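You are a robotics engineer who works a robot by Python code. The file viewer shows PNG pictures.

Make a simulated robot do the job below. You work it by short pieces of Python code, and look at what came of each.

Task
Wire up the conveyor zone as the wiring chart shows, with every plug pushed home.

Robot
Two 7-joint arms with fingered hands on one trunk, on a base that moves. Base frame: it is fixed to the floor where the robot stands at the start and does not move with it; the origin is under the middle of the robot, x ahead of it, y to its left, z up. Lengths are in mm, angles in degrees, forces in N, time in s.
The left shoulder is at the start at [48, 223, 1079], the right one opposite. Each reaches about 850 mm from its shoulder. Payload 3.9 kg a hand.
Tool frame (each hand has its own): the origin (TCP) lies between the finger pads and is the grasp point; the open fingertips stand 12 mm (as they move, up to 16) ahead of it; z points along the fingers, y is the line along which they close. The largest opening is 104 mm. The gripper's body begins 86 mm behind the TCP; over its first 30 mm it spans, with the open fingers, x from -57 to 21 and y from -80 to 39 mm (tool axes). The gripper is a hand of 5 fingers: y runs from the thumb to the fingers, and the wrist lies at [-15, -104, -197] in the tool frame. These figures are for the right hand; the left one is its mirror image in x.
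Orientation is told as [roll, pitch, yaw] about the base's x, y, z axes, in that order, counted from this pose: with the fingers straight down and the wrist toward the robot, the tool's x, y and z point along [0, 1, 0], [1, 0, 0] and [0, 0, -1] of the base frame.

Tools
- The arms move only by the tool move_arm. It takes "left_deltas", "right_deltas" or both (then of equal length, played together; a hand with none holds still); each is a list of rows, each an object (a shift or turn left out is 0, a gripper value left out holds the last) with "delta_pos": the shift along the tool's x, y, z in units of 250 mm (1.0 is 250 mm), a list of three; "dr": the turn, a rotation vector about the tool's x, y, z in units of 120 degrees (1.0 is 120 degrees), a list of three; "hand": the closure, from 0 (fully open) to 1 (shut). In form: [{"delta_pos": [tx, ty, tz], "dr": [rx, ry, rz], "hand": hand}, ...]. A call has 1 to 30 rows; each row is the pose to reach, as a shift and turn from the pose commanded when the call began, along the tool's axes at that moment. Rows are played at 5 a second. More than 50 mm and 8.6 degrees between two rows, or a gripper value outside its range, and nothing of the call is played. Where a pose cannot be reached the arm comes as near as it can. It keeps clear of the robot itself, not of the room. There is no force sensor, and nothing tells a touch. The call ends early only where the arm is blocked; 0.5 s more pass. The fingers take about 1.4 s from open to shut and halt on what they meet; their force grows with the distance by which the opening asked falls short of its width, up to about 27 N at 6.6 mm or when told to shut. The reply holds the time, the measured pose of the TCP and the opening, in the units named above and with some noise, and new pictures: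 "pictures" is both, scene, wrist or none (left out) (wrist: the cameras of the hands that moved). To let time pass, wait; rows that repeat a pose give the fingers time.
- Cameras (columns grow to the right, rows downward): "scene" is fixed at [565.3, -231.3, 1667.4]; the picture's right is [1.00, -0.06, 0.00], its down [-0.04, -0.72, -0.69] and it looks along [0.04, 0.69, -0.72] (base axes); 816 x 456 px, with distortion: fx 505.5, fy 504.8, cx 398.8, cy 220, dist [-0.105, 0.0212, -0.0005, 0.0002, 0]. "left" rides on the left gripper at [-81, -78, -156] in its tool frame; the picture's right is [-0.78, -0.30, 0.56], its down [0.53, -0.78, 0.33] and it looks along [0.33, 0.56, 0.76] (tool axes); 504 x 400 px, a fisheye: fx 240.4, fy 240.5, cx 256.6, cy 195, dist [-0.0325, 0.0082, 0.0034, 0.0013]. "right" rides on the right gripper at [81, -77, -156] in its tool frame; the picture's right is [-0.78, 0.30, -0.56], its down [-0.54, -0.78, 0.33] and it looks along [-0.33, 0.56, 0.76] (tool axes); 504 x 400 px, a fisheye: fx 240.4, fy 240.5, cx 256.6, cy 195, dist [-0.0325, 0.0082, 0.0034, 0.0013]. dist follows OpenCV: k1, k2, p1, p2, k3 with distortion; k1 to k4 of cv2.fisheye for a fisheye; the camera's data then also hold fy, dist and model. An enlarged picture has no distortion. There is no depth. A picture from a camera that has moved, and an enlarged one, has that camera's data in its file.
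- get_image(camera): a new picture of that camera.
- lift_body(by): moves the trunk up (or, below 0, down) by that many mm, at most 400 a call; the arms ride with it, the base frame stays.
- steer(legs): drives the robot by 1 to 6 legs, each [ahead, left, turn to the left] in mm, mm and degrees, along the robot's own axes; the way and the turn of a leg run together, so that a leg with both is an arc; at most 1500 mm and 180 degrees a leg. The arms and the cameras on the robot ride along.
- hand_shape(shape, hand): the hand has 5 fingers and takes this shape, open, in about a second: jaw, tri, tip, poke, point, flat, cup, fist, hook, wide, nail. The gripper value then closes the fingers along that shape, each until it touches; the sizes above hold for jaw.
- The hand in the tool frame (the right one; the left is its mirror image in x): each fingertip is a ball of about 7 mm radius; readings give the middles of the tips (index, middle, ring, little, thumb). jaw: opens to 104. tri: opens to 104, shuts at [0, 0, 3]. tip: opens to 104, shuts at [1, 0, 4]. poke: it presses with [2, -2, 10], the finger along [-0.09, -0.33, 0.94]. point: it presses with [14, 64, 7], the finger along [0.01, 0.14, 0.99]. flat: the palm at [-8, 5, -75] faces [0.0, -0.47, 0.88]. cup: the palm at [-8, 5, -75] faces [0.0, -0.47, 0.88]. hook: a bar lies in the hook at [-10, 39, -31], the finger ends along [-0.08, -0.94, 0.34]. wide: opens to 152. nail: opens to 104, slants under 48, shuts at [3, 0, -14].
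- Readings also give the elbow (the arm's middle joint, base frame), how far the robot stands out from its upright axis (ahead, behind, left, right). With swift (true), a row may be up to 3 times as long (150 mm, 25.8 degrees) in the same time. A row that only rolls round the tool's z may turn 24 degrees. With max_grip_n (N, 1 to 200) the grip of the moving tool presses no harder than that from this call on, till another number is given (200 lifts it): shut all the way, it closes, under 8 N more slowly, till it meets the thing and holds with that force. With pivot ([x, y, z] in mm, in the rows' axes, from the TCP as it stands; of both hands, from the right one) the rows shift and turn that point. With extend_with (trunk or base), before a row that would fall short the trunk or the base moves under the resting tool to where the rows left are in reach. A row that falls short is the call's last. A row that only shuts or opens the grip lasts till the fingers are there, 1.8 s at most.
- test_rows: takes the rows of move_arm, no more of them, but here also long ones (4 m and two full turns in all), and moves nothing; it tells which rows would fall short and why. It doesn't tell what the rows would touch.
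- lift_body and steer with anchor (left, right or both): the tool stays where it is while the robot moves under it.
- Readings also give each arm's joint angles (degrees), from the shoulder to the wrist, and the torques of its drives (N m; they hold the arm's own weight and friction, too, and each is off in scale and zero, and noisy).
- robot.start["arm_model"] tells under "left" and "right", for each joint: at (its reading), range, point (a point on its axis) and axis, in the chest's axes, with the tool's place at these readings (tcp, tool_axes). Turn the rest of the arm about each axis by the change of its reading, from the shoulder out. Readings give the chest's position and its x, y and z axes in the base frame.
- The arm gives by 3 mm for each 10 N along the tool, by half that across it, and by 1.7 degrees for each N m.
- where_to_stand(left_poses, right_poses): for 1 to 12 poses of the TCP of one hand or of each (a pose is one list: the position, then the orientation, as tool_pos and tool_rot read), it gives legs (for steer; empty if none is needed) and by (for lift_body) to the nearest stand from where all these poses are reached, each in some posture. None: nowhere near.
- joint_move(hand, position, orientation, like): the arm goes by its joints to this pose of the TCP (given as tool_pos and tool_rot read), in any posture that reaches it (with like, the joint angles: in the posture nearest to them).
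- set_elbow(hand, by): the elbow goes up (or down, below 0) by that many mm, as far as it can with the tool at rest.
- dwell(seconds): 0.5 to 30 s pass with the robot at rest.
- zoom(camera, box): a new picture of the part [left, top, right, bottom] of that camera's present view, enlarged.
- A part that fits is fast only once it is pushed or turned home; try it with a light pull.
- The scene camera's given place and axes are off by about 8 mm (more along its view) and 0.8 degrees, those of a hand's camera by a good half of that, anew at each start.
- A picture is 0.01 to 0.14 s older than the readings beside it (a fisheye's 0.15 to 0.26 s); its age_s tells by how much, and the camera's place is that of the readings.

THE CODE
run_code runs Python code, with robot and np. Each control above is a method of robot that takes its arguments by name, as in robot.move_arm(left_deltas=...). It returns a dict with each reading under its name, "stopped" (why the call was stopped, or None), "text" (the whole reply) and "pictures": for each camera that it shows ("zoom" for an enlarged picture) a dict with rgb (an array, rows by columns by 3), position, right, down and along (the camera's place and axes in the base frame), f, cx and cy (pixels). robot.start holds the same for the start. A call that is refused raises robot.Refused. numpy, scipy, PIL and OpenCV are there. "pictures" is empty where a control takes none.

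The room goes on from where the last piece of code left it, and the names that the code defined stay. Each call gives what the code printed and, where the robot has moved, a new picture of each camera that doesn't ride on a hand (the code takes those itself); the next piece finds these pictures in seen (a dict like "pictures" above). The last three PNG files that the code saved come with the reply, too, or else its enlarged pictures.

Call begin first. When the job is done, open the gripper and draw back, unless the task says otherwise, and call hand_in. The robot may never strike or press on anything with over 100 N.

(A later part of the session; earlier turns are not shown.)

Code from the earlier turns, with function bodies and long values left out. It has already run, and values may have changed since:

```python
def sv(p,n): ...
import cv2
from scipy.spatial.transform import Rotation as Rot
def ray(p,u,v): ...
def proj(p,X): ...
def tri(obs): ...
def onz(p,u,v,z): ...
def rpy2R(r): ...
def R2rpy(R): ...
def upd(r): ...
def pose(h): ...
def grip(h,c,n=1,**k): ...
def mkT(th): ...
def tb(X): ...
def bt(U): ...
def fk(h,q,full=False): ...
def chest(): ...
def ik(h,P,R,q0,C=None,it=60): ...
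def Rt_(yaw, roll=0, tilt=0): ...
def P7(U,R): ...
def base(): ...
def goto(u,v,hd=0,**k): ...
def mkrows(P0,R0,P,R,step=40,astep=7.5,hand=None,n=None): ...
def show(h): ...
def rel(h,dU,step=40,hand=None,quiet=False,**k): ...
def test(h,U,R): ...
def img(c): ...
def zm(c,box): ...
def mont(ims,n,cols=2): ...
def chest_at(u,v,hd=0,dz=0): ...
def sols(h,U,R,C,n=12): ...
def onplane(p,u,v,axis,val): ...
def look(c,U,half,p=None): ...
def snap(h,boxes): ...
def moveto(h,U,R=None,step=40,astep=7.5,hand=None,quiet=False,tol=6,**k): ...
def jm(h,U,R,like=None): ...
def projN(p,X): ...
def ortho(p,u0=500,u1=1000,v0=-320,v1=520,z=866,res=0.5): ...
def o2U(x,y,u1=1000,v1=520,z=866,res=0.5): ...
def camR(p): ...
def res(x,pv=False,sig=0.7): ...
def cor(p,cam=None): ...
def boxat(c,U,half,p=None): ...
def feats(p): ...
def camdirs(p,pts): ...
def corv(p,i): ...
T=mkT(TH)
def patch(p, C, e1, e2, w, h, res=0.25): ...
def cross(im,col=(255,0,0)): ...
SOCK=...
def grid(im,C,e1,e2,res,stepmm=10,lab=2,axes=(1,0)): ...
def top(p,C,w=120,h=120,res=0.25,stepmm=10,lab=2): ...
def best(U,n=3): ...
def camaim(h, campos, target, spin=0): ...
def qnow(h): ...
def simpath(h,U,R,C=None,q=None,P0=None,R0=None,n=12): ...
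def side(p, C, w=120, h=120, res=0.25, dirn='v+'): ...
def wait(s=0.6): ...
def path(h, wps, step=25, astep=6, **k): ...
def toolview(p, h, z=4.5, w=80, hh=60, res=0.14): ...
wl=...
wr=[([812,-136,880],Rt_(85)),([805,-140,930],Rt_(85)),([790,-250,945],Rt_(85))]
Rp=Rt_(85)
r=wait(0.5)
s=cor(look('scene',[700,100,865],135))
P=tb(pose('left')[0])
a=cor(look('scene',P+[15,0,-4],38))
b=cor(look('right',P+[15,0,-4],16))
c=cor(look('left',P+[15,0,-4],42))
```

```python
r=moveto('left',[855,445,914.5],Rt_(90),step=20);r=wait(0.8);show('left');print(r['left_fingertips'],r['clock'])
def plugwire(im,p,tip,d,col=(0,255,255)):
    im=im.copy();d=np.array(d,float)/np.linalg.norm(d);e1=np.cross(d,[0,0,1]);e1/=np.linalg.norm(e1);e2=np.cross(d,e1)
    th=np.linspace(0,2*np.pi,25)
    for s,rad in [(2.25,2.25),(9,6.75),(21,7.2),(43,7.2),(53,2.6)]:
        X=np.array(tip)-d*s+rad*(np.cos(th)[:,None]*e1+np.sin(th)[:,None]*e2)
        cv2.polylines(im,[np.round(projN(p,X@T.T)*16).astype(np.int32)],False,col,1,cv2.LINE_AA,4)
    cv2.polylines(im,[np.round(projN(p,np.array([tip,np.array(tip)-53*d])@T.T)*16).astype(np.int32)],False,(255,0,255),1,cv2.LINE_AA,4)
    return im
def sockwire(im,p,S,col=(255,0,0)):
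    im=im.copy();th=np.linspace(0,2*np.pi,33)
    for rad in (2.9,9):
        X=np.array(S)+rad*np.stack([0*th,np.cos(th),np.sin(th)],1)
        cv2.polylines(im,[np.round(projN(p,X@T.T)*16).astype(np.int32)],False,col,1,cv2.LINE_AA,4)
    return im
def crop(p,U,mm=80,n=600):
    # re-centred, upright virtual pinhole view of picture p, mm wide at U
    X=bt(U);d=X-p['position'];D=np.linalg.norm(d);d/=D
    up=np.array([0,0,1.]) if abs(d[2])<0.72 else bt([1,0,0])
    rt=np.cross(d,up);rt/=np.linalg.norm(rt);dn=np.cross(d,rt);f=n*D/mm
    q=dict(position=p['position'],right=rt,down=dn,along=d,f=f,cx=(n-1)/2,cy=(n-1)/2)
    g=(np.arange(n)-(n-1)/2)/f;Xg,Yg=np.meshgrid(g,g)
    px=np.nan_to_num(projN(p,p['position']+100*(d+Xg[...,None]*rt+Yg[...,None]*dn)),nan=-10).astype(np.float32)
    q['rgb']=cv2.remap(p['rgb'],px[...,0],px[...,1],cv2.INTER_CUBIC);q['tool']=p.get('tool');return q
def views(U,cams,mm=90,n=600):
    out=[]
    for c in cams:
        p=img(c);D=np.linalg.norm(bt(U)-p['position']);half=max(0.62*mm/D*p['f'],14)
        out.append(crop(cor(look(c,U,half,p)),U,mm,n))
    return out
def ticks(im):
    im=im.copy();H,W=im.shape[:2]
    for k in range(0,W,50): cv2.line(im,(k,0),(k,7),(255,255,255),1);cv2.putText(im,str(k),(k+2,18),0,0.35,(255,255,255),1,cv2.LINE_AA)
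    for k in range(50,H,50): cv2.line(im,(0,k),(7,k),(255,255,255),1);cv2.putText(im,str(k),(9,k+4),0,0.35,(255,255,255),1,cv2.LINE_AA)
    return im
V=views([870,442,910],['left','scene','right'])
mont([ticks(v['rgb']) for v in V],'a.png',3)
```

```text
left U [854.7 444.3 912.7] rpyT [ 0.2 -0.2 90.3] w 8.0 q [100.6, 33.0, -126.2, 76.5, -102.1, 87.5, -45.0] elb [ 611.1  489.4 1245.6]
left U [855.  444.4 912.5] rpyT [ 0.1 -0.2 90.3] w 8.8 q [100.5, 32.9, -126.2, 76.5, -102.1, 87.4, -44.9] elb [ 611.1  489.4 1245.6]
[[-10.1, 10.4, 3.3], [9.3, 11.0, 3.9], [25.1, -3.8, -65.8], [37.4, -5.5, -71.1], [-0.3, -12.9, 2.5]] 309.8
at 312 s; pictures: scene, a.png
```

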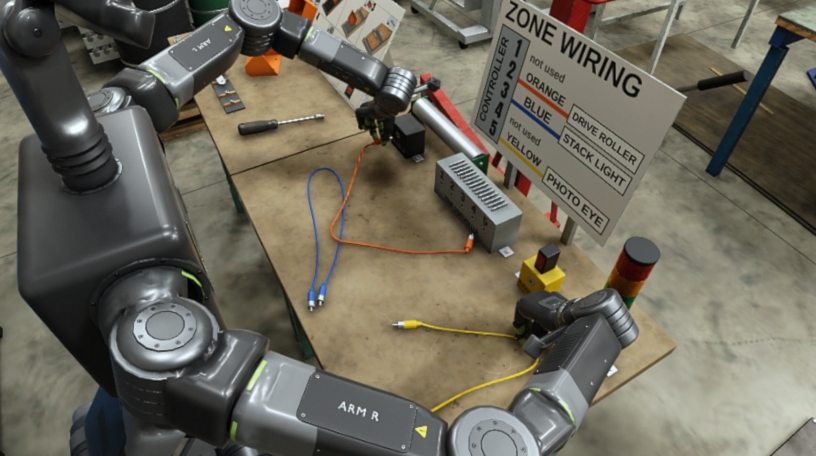

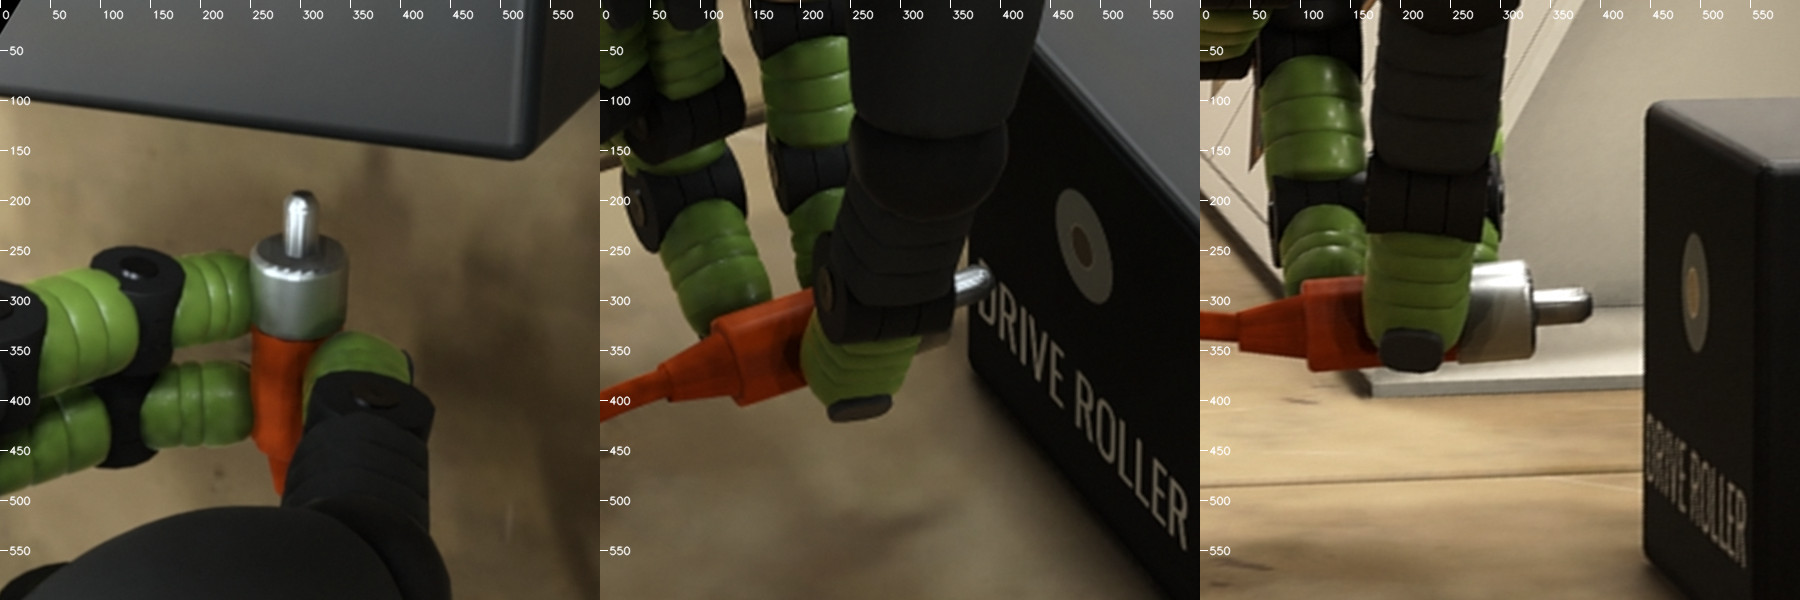

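```python
VDR=V
def colmask(im,c):
    h=cv2.cvtColor(im,cv2.COLOR_RGB2HSV).astype(int);H,S,Vv=h[...,0],h[...,1],h[...,2]
    if c=='blue': return (H>100)&(H<120)&(S>100)&(Vv>90)
    if c=='yellow': return (H>21)&(H<32)&(S>150)&(Vv>120)
    if c=='orange': return (H>3)&(H<16)&(S>160)&(Vv>130)
def cablepts(p,c,z=863):
    m=colmask(p['rgb'],c);ys,xs=np.nonzero(m)
    K=np.array([[p['f'],0,p['cx']],[0,p['fy'],p['cy']],[0,0,1.]])
    n=cv2.undistortPoints(np.stack([xs,ys],1).astype(float)[:,None],K,np.array(p['dist'],float))[:,0]
    d=np.c_[n,np.ones(len(n))]@camR(p).T;X=(p['position']+d*((z-p['position'][2])/d[:,2])[:,None])@T
    return X[(X[:,0]>440)&(X[:,0]<900)&(X[:,1]>-320)&(X[:,1]<520)]
X=cablepts(cor(img('scene'),'scene'),'blue');va=np.percentile(X[:,1],99)
sel=X[(X[:,1]>va-60)&(X[:,1]<va-35)];pu=(np.percentile(sel[:,0],10)+np.percentile(sel[:,0],90))/2;pv=va-48
print(va,pu,pv,X[:,0].min())
Rp=Rt_(90)
r=path('left',[([pu+20,pv,895],Rp),([pu,pv,880],Rp),([pu,pv,872.7],Rp),([pu+40,480,872.7],Rp),([790,492,872.7],Rp),([848,495,872.7],Rp)],step=38)
print(r['clock'],r['left_width'])
```

```text
285.3097532972044 618.16087260634 237.3097532972044 535.4875481646349
left U [846.5 496.3 873.8] rpyT [ 0.1  0.1 89.9] w 7.0 q [91.4, 40.0, -119.0, 74.3, -111.8, 85.1, -49.1] elb [ 591.2  519.1 1210. ]
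317.5 7.0
at 318 s; pictures: scene
```

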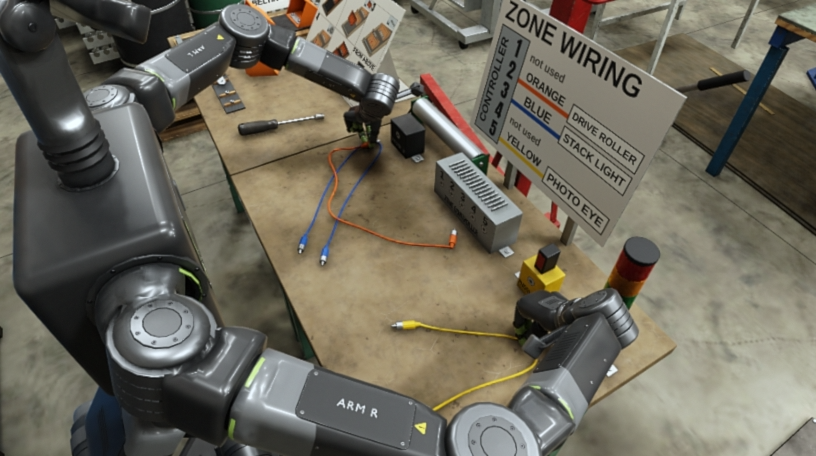

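```python
np.set_printoptions(precision=2)
V=VDR
for v in V[1:]: print('sock pred',projN(v,bt(SOCK['dr'])))
def shiftcam(v,S,px):
    # turn the camera so that the known point S lands on pixel px
    o,d=ray(v,*px);e=bt(S)-o;e/=np.linalg.norm(e);Rr=Rot.align_vectors([e],[d])[0].as_matrix();q=dict(v)
    for k in ('right','down','along'): q[k]=Rr@v[k]
    return q
Vs=[V[0],shiftcam(V[1],SOCK['dr'],(484,246)),shiftcam(V[2],SOCK['dr'],(494,292))]
A,e=tri([(Vs[0],301,207),(Vs[1],377,278),(Vs[2],378,304)]);print(tb(A),e)
A2,e=tri([(Vs[1],377,278),(Vs[2],378,304)]);print(tb(A2),e)
B,e=tri([(Vs[1],65,380),(Vs[2],40,327)]);print(tb(B),e)
d=tb(A2-B);print(np.linalg.norm(d));d/=np.linalg.norm(d);print('yaw',np.degrees(np.arctan2(d[1],d[0])),'pitch',np.degrees(np.arcsin(d[2])))
tip=tb(A)+2.25*d
P,R=V[0]['tool'];print('in tool',R.T@(bt(tip)-P),R.T@bt(d))
c=views(tb(pose('left')[0])+[15,-2,-3],['left'])[0]
Pn,Rn=c['tool'];tipn=tb(Pn+Rn@R.T@(bt(tip)-P));dn=tb(Rn@R.T@bt(d))
mont([plugwire(v['rgb'],v,tip,d) for v in Vs]+[plugwire(c['rgb'],c,tipn,dn)],'a.png',2)
```

```text
sock pred [481.37 245.08]
sock pred [501.07 296.27]
[883.55 443.15 908.19] [0.58 0.55 0.24]
[883.66 444.16 908.  ] [0.15 0.15]
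[832.28 445.76 905.65] [0.06 0.06]
51.46524318954061
yaw -1.7867193837658852 pitch 2.6221919075699542
in tool [-30.79  -1.44   4.15] [-1.   -0.04 -0.05]
at 319 s; pictures: a.png
```

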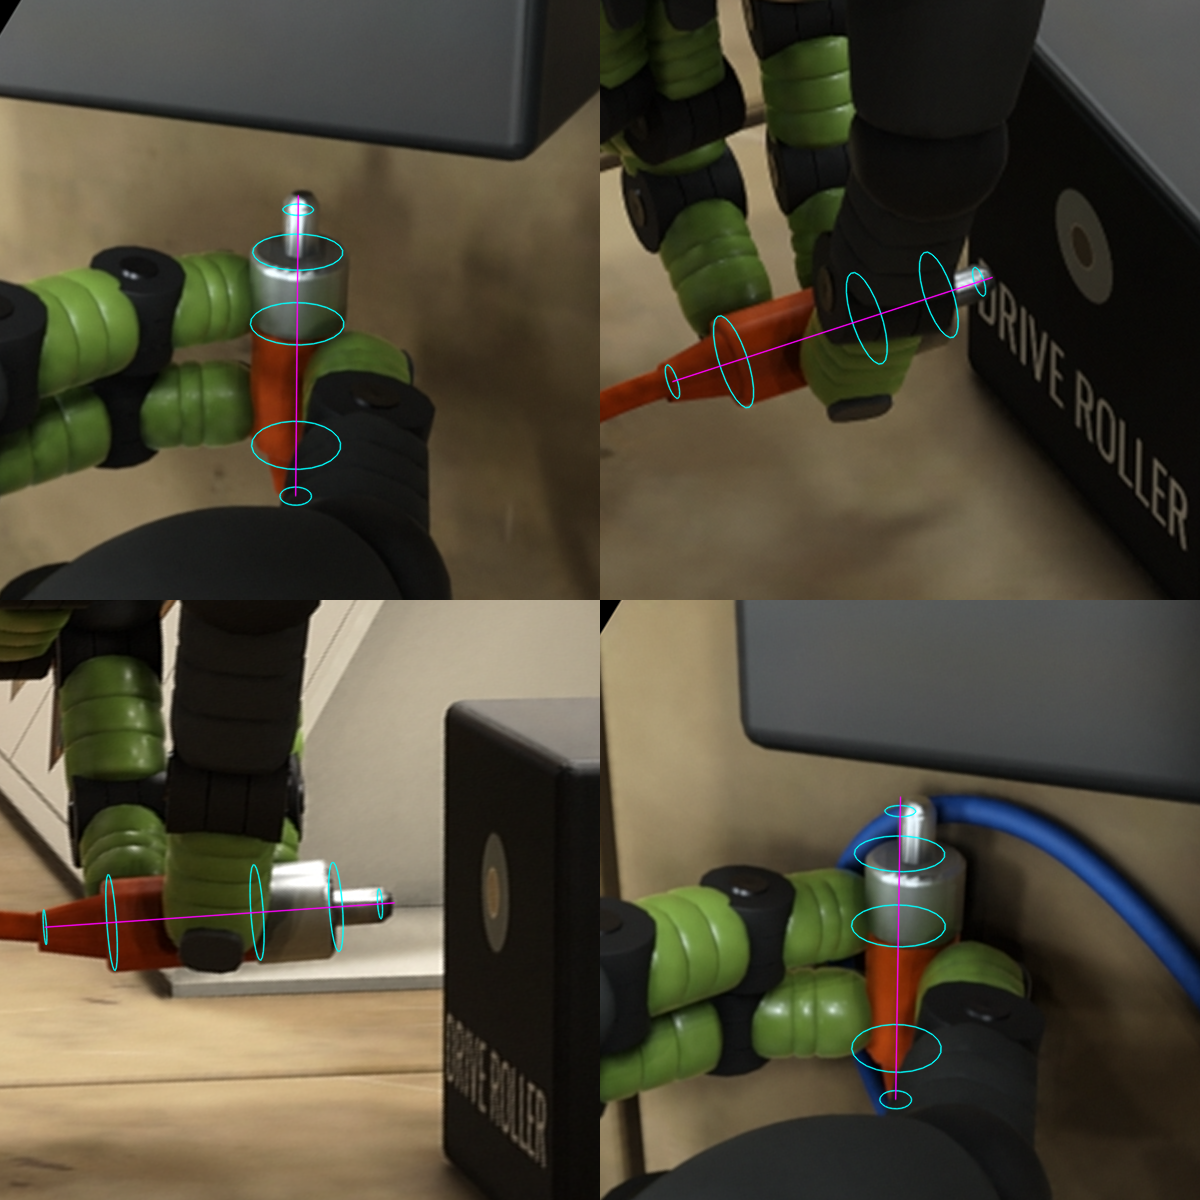

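```python
IH={}
def set_inhand(h,tool,tip,d):
    P,R=tool;IH[h]=(R.T@(bt(tip)-P),R.T@bt(d))
def inspose(h,S,gap,R=None):
    t,dd=IH[h];R=pose(h)[1] if R is None else R
    R=Rot.align_vectors([bt([1,0,0])],[R@dd])[0].as_matrix()@R
    return tb(bt(np.array(S)-[gap,0,0])-R@t),R
set_inhand('left',V[0]['tool'],tip,d)
U,R=inspose('left',SOCK['dr'],6,Rt_(90));print(U,R2rpy(T.T@R))
r=path('left',[([838,492,880],Rt_(90)),([838,480,905],R),(U-[15,0,0],R),(U,R)],step=30);r=wait(0.5);print(r['clock'],r['left_fingertips'])
V=views([875,442,910],['scene','right','left']);print(robot.get_image(camera='scene').get('clock'))
def pred(h):
    P,R=pose(h);t,dd=IH[h];return tb(P+R@t),tb(R@dd)
mont([ticks(v['rgb']) for v in V],'a.png',3);print(pred('left'))
```

```text
[864.41 442.45 915.21] [ 2.73 -0.05 92.05]
left U [864.91 439.81 913.  ] rpyT [ 2.7  -0.2  91.77] w 7.0 q [93.6, 31.7, -116.0, 69.0, -106.1, 93.6, -49.8] elb [ 616.75  479.24 1223.4 ]
320.4 [[-7.4, 9.4, 3.9], [8.8, 8.7, 3.3], [25.1, -3.8, -65.8], [37.4, -5.5, -71.1], [0.1, -14.1, 3.2]]
None
(array([895.2 , 439.58, 907.71]), array([ 1., -0.,  0.]))
at 320 s; pictures: scene, a.png
```

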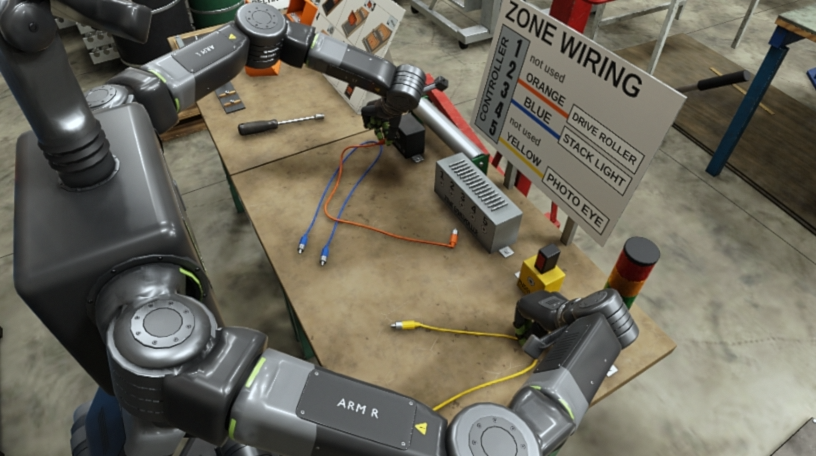

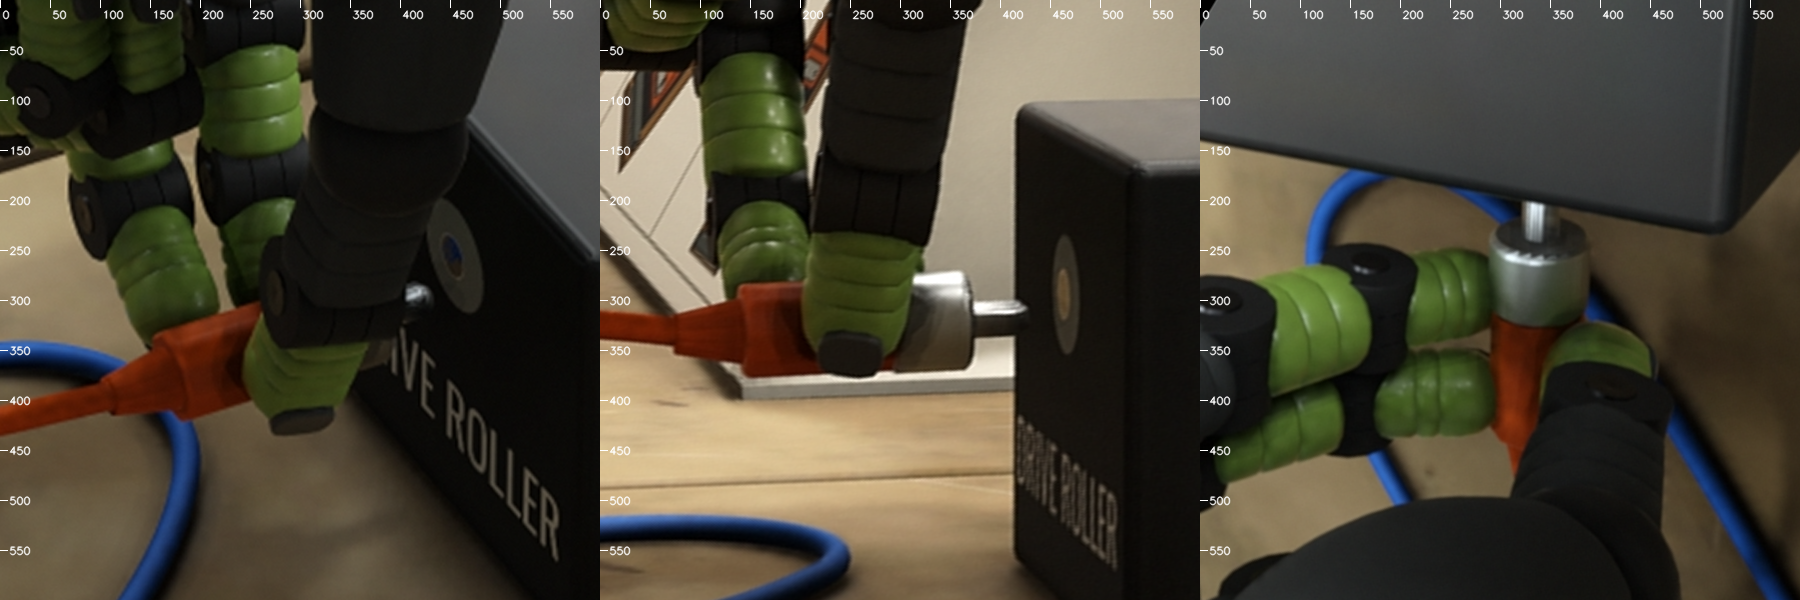

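```python
Vs=[shiftcam(V[0],SOCK['dr'],(455,255)),shiftcam(V[1],SOCK['dr'],(464,294)),V[2]]
A,e=tri([(Vs[0],417,298),(Vs[1],413,317)]);print(tb(A),e)
B,e=tri([(Vs[0],103,396),(Vs[1],75,333)]);print(tb(B),e)
d=tb(A-B);d/=np.linalg.norm(d);print('yaw',np.degrees(np.arctan2(d[1],d[0])),'pitch',np.degrees(np.arcsin(d[2])))
tip=tb(A)+2.25*d;print('tip',tip,'err',SOCK['dr']-tip, 'own view px',projN(Vs[2],bt(tip-9.5*d)))
def fix(h,S,tip,d,gap,rot=True,step=6):
    # relative move that brings the pin tip to gap mm before socket S, pointing along +u
    P,R=pose(h);Q=Rot.align_vectors([bt([1,0,0])],[bt(d)])[0].as_matrix() if rot else np.eye(3)
    Pn=bt(np.array(S)-[gap,0,0])-Q@(bt(tip)-P)
    return upd(robot.move_arm(**{h+'_deltas':mkrows(P,R,Pn,Q@R,step,3)}))
r=fix('left',SOCK['dr'],tip+[0,-0.3,0],d,2.0);r=wait(0.5);show('left')
V=views([880,442,910],['scene','right','left'])
mont([ticks(v['rgb']) for v in V],'a.png',3)
```

```text
[892.36 438.2  907.  ] [0.08 0.08]
[841.03 440.17 905.58] [0.45 0.45]
yaw -2.191687857343576 pitch 1.5769624467409928
tip [894.61 438.12 907.06] err [6.39 3.98 2.54] own view px [330.52 233.99]
left U [868.96 443.34 918.  ] rpyT [ 4.   -0.3  93.87] w 7.0 q [93.3, 30.1, -115.5, 64.5, -104.5, 94.9, -51.8] elb [ 623.18  469.78 1220.5 ]
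at 322 s; pictures: scene, a.png
```

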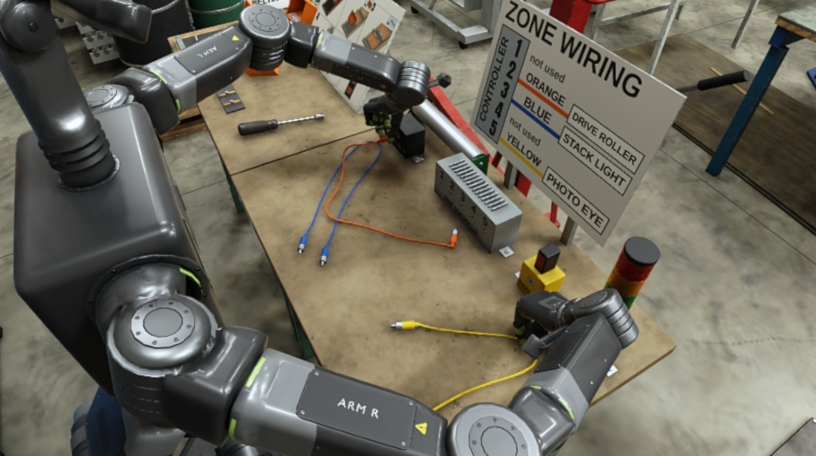

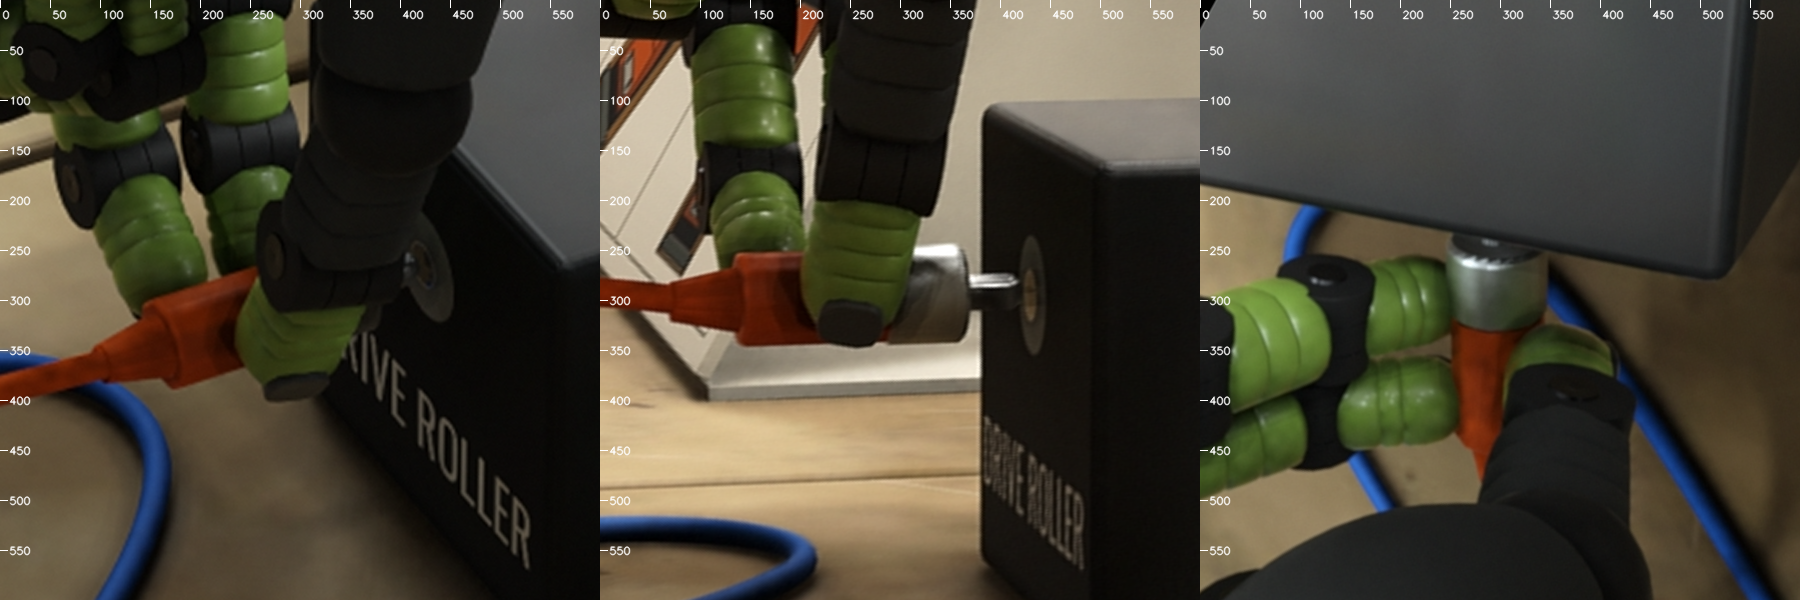

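```python
r=rel('left',[0,-0.2,-0.8],quiet=True);print(r['left_joint torques'])
r=rel('left',[9,0,0],step=1.8);r=wait(0.5);show('left');print(r['left_joint torques'],r['left_fingertips'])
V=views([880,442,910],['scene','right','left'])
mont([ticks(v['rgb']) for v in V],'a.png',3)
```

```text
[18.44, -0.64, 4.08, -1.59, -0.47, 0.46, -0.06]
left U [876.56 444.79 917.6 ] rpyT [ 4.2  -0.3  94.07] w 6.3 q [92.5, 28.6, -115.4, 60.8, -104.3, 94.5, -53.8] elb [ 624.19  464.8  1215.6 ]
left U [876.57 444.56 917.4 ] rpyT [ 4.2  -0.3  94.07] w 6.3 q [92.5, 28.7, -115.4, 61.0, -104.4, 94.5, -53.7] elb [ 624.19  464.8  1215.6 ]
[20.44, -1.17, 4.91, -2.15, -1.14, -0.99, 0.25] [[-7.4, 9.4, 3.9], [8.8, 10.5, 3.6], [25.1, -3.8, -65.8], [37.4, -5.5, -71.1], [2.4, -13.6, 2.7]]
at 325 s; pictures: scene, a.png
```

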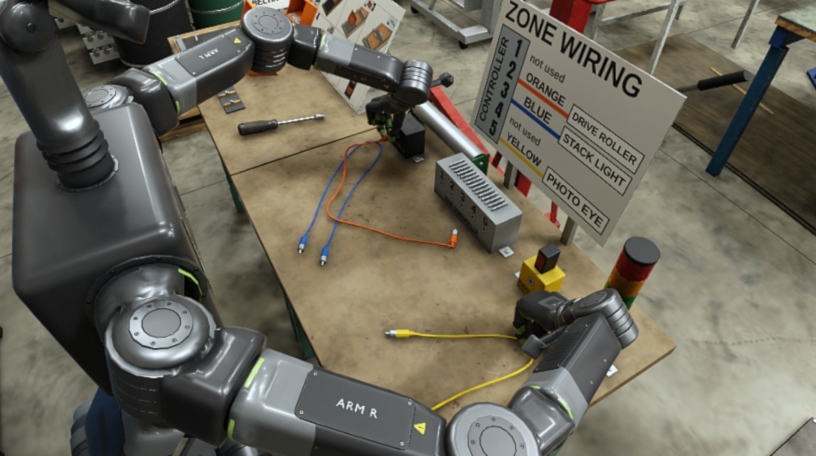

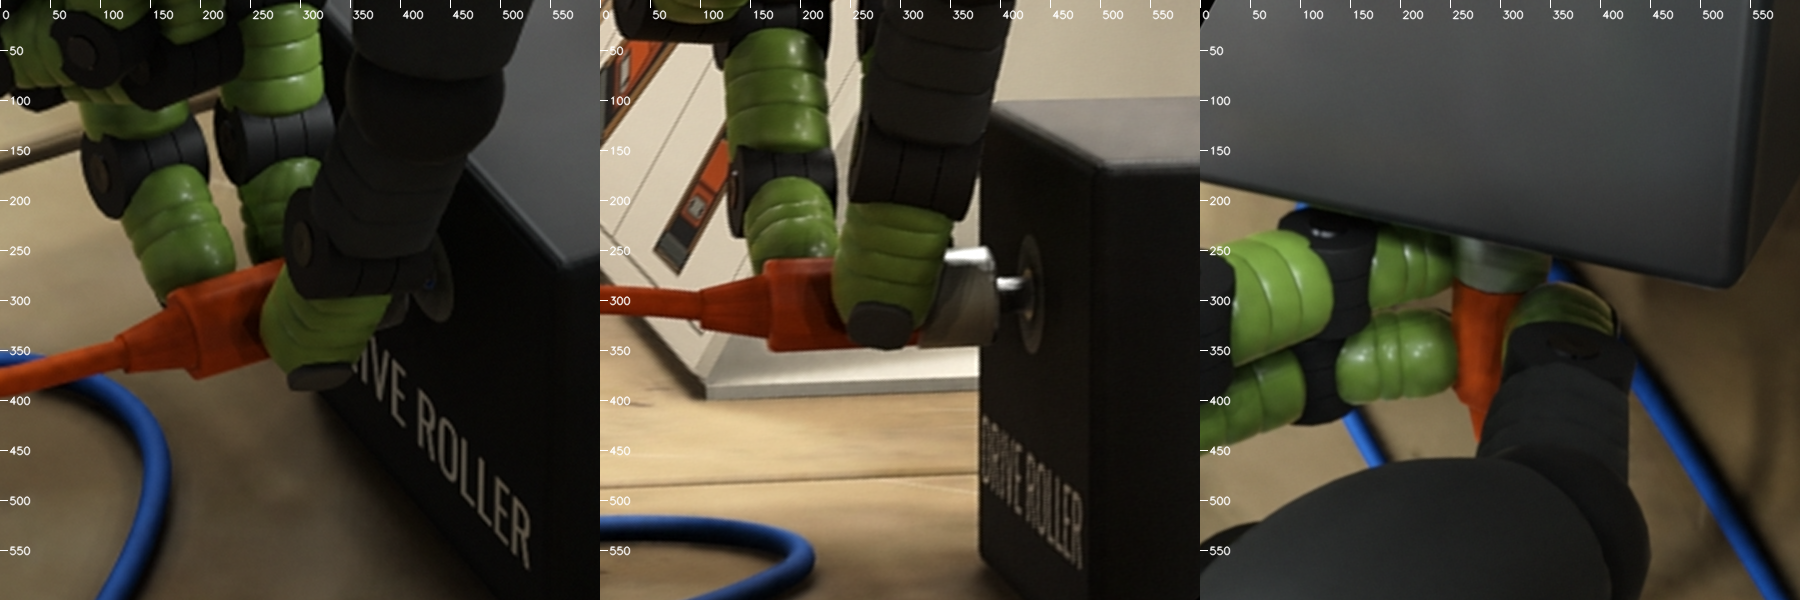

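```python
r=rel('left',[8,0,0],step=1.6,max_grip_n=24,hand=1.0);r=wait(0.5);show('left');print(r['left_joint torques'],r['left_fingertips'])
V=views([880,442,910],['scene','right','left'])
mont([ticks(v['rgb']) for v in V],'a.png',3)
```

```text
left U [881.63 444.55 916.3 ] rpyT [ 4.1  -0.2  94.37] w 2.8 q [91.9, 27.1, -115.2, 57.5, -104.2, 94.3, -55.1] elb [ 626.79  452.27 1213.8 ]
left U [885.46 442.34 921.1 ] rpyT [ 4.1  -0.3  94.07] w 4.5 q [92.2, 26.8, -115.1, 57.0, -104.2, 94.4, -55.8] elb [ 627.18  453.85 1216.3 ]
[16.64, -1.22, 4.04, -1.67, -0.72, -2.27, 0.24] [[-4.8, 4.9, 3.4], [12.1, 2.4, 0.2], [25.1, -3.8, -65.8], [37.4, -5.5, -71.1], [4.2, -5.0, 0.3]]
at 328 s; pictures: scene, a.png
```

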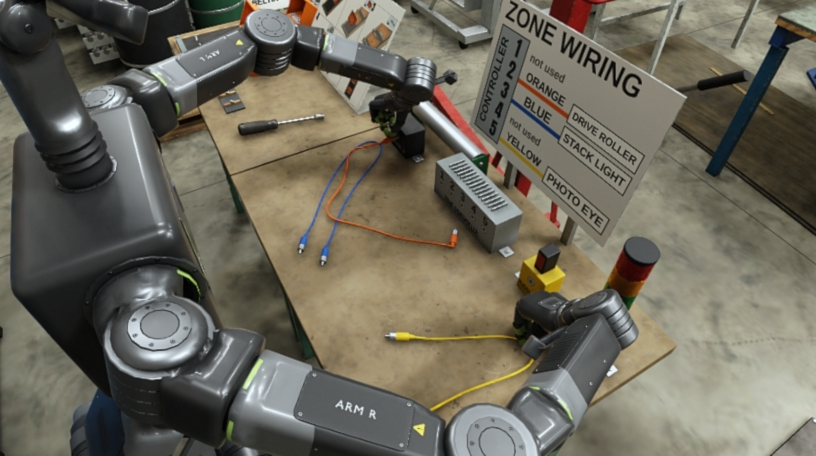

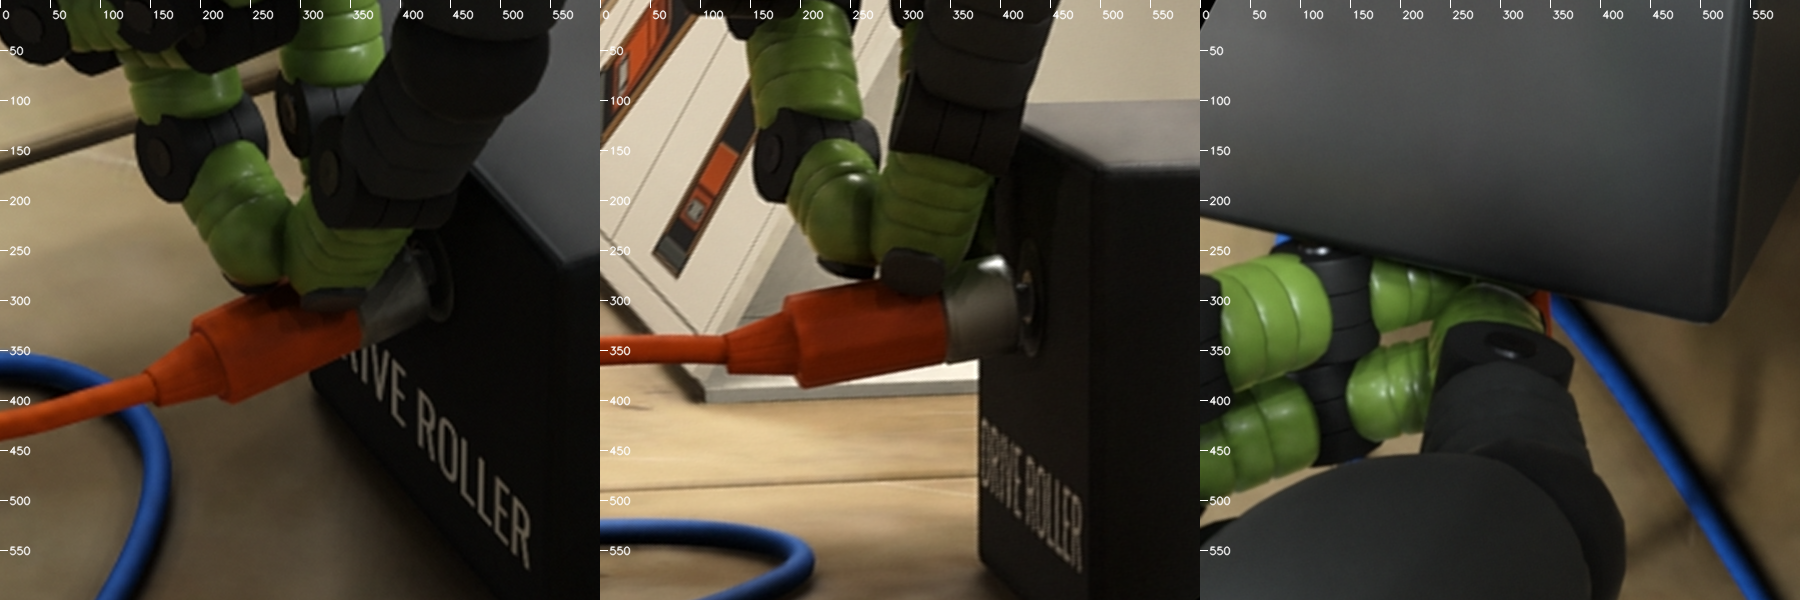

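```python
r=upd(robot.move_arm(left_deltas=[{'hand':0.9},{'hand':0.8},{'hand':0.7},{'hand':0.7}],max_grip_n=20));r=wait(0.5);show('left');print(r['left_joint torques'],r['left_fingertips'])
V=views([880,442,910],['scene','right','left'])
mont([ticks(v['rgb']) for v in V],'a.png',3)
```

```text
left U [884.72 441.69 917.6 ] rpyT [ 3.9  -0.4  94.47] w 31.9 q [91.9, 26.8, -115.2, 57.3, -104.2, 94.3, -54.8] elb [ 627.71  455.47 1213.9 ]
[20.75, -0.17, 4.27, -3.08, -1.47, -1.37, -0.04] [[-9.0, 23.5, 3.9], [9.5, 23.1, 3.9], [25.4, -6.6, -55.1], [36.4, -8.9, -62.2], [0.0, -23.9, 3.6]]
at 331 s; pictures: scene, a.png
```

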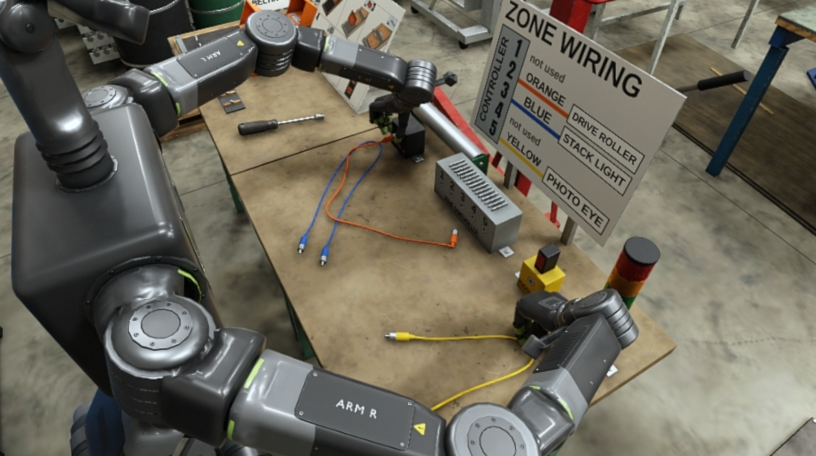

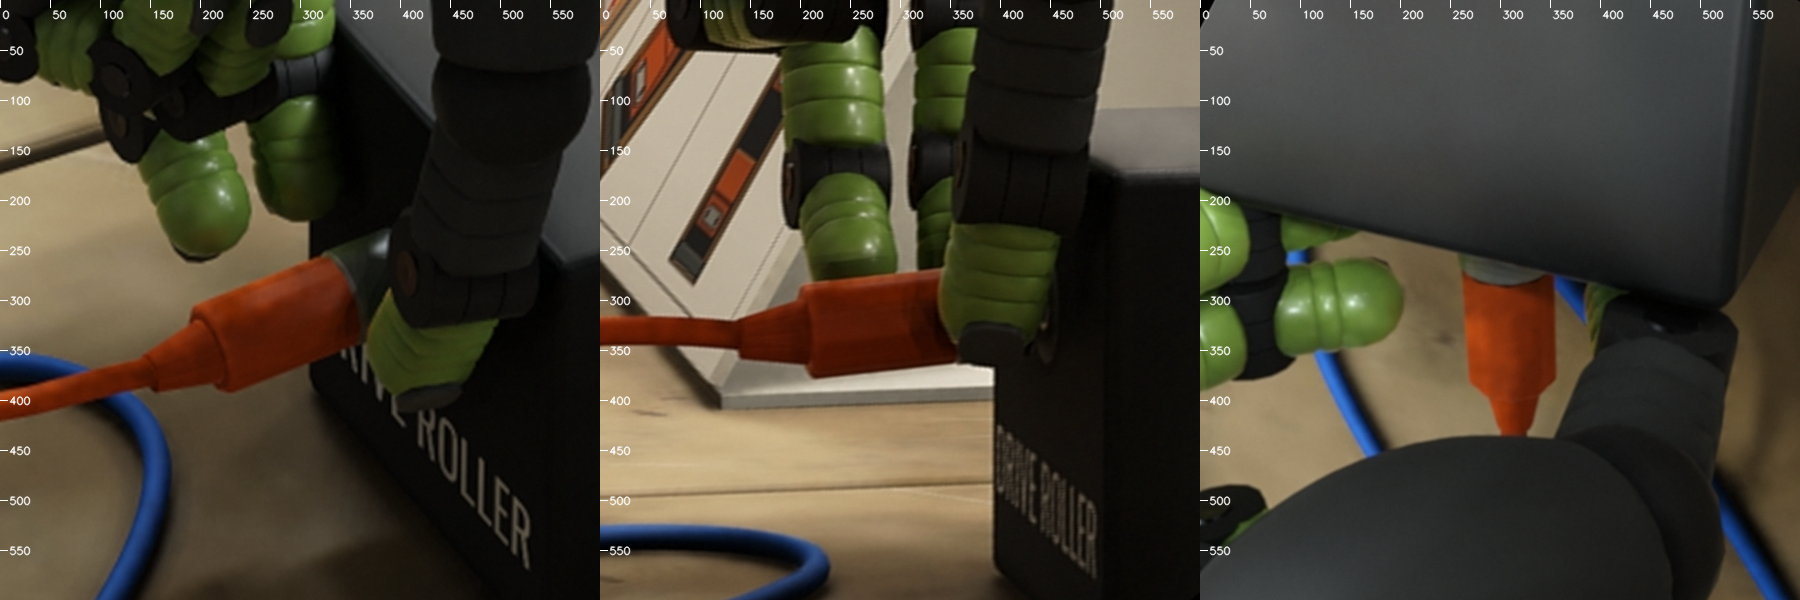

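```python
r=rel('left',[-8,0,0],step=4,quiet=True)
r=moveto('left',[875.5,443.3,911],Rt_(90),step=4,astep=2.5);r=wait(0.5);show('left');print(r['left_joint torques'])
V0=views([880,442,910],['right','left'])
r=grip('left',1.0,1,max_grip_n=20);r=wait(0.5);show('left');print(r['left_joint torques'],r['left_fingertips'])
V=views([880,442,910],['right','left'])
mont([ticks(v['rgb']) for v in V0+V],'a.png',2)
```

```text
left U [873.71 444.56 912.4 ] rpyT [ 0.2  -0.1  90.37] w 31.5 q [93.6, 32.4, -116.1, 69.5, -108.1, 91.2, -49.5] elb [ 612.02  483.07 1222.2 ]
left U [873.97 444.88 912.4 ] rpyT [ 0.2  -0.1  90.37] w 31.5 q [93.6, 32.4, -116.1, 69.5, -108.1, 91.2, -49.6] elb [ 612.02  483.07 1222.2 ]
[17.59, -0.28, 4.42, -1.31, -0.45, 0.47, -0.02]
left U [873.15 443.83 912.  ] rpyT [ 0.2  -0.1  90.37] w 7.1 q [93.6, 32.3, -116.1, 69.5, -108.1, 91.2, -49.5] elb [ 615.23  481.92 1222.6 ]
[17.48, 0.16, 3.93, -1.22, -0.36, 0.76, -0.08] [[-8.1, 8.7, 4.0], [11.0, 8.7, 2.9], [25.4, -6.8, -62.6], [35.9, -7.0, -67.9], [1.2, -13.9, 3.2]]
at 336 s; pictures: scene, a.png
```

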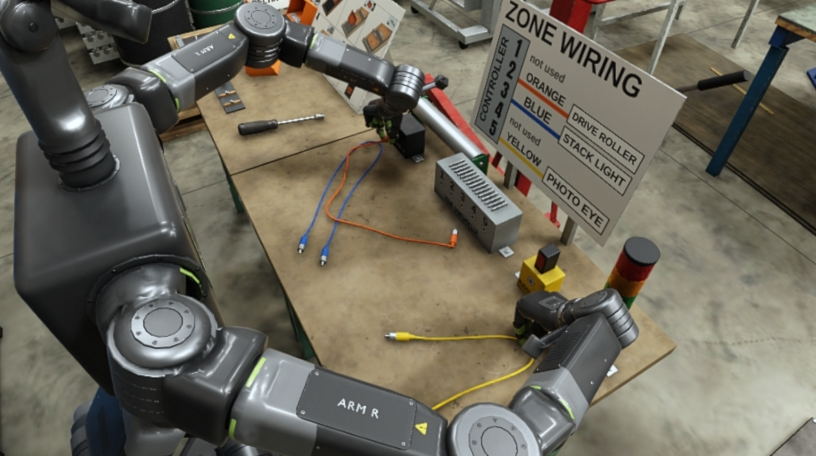

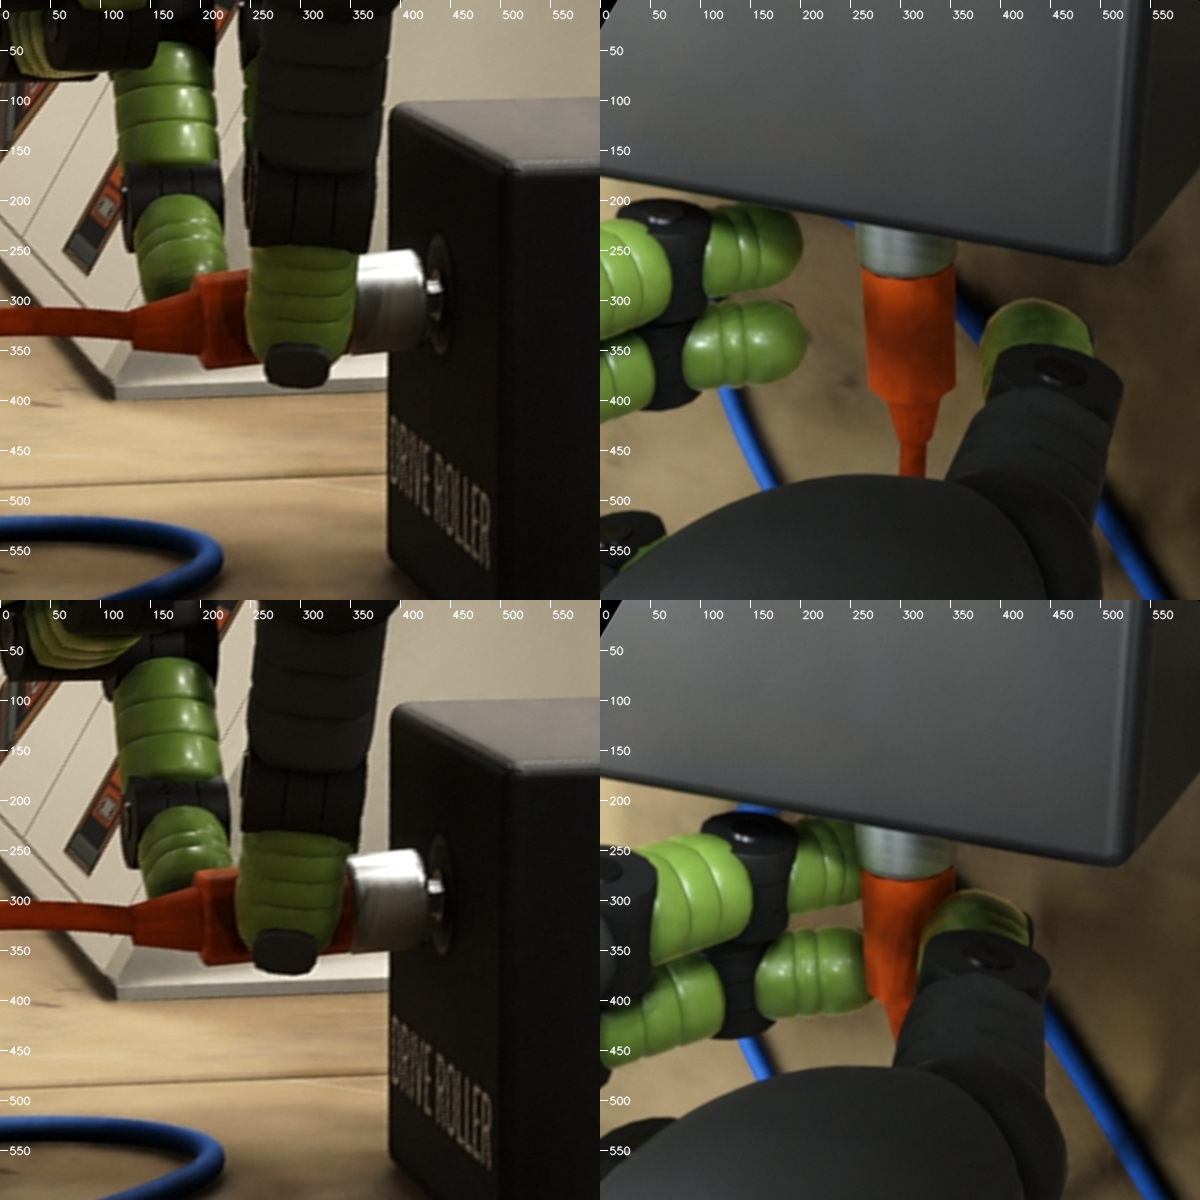

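```python
out=[]
for dU in ([4.5,0,0.5],[4,0,0]):
    r=rel('left',dU,step=1.5,quiet=True);r=wait(0.5);show('left');print(r['left_joint torques'],r['left_fingertips'])
    out+=views([880,442,910],['right','left'])
mont([ticks(v['rgb']) for v in out],'a.png',2)
```

```text
left U [875.31 444.7  913.5 ] rpyT [ 0.7  -0.2  90.47] w 6.4 q [93.2, 31.7, -116.1, 67.8, -107.8, 91.2, -50.7] elb [ 618.43  479.79 1219.6 ]
[19.77, -1.85, 5.06, -2.7, -1.4, -1.13, 0.23] [[-7.8, 8.1, 3.8], [8.0, 8.4, 3.6], [25.1, -4.8, -65.4], [36.7, -5.9, -70.5], [2.1, -13.8, 1.4]]
left U [875.53 446.37 911.9 ] rpyT [ 1.   -0.2  90.57] w 5.8 q [93.0, 31.2, -116.1, 66.5, -107.6, 91.2, -51.4] elb [ 617.64  473.76 1219.4 ]
[22.42, -2.47, 6.24, -3.06, -2.2, -2.54, 0.45] [[-7.8, 8.1, 3.8], [6.6, 8.2, 3.9], [25.8, -4.0, -64.7], [36.7, -5.9, -70.5], [2.1, -13.8, 1.4]]
at 339 s; pictures: scene, a.png
```

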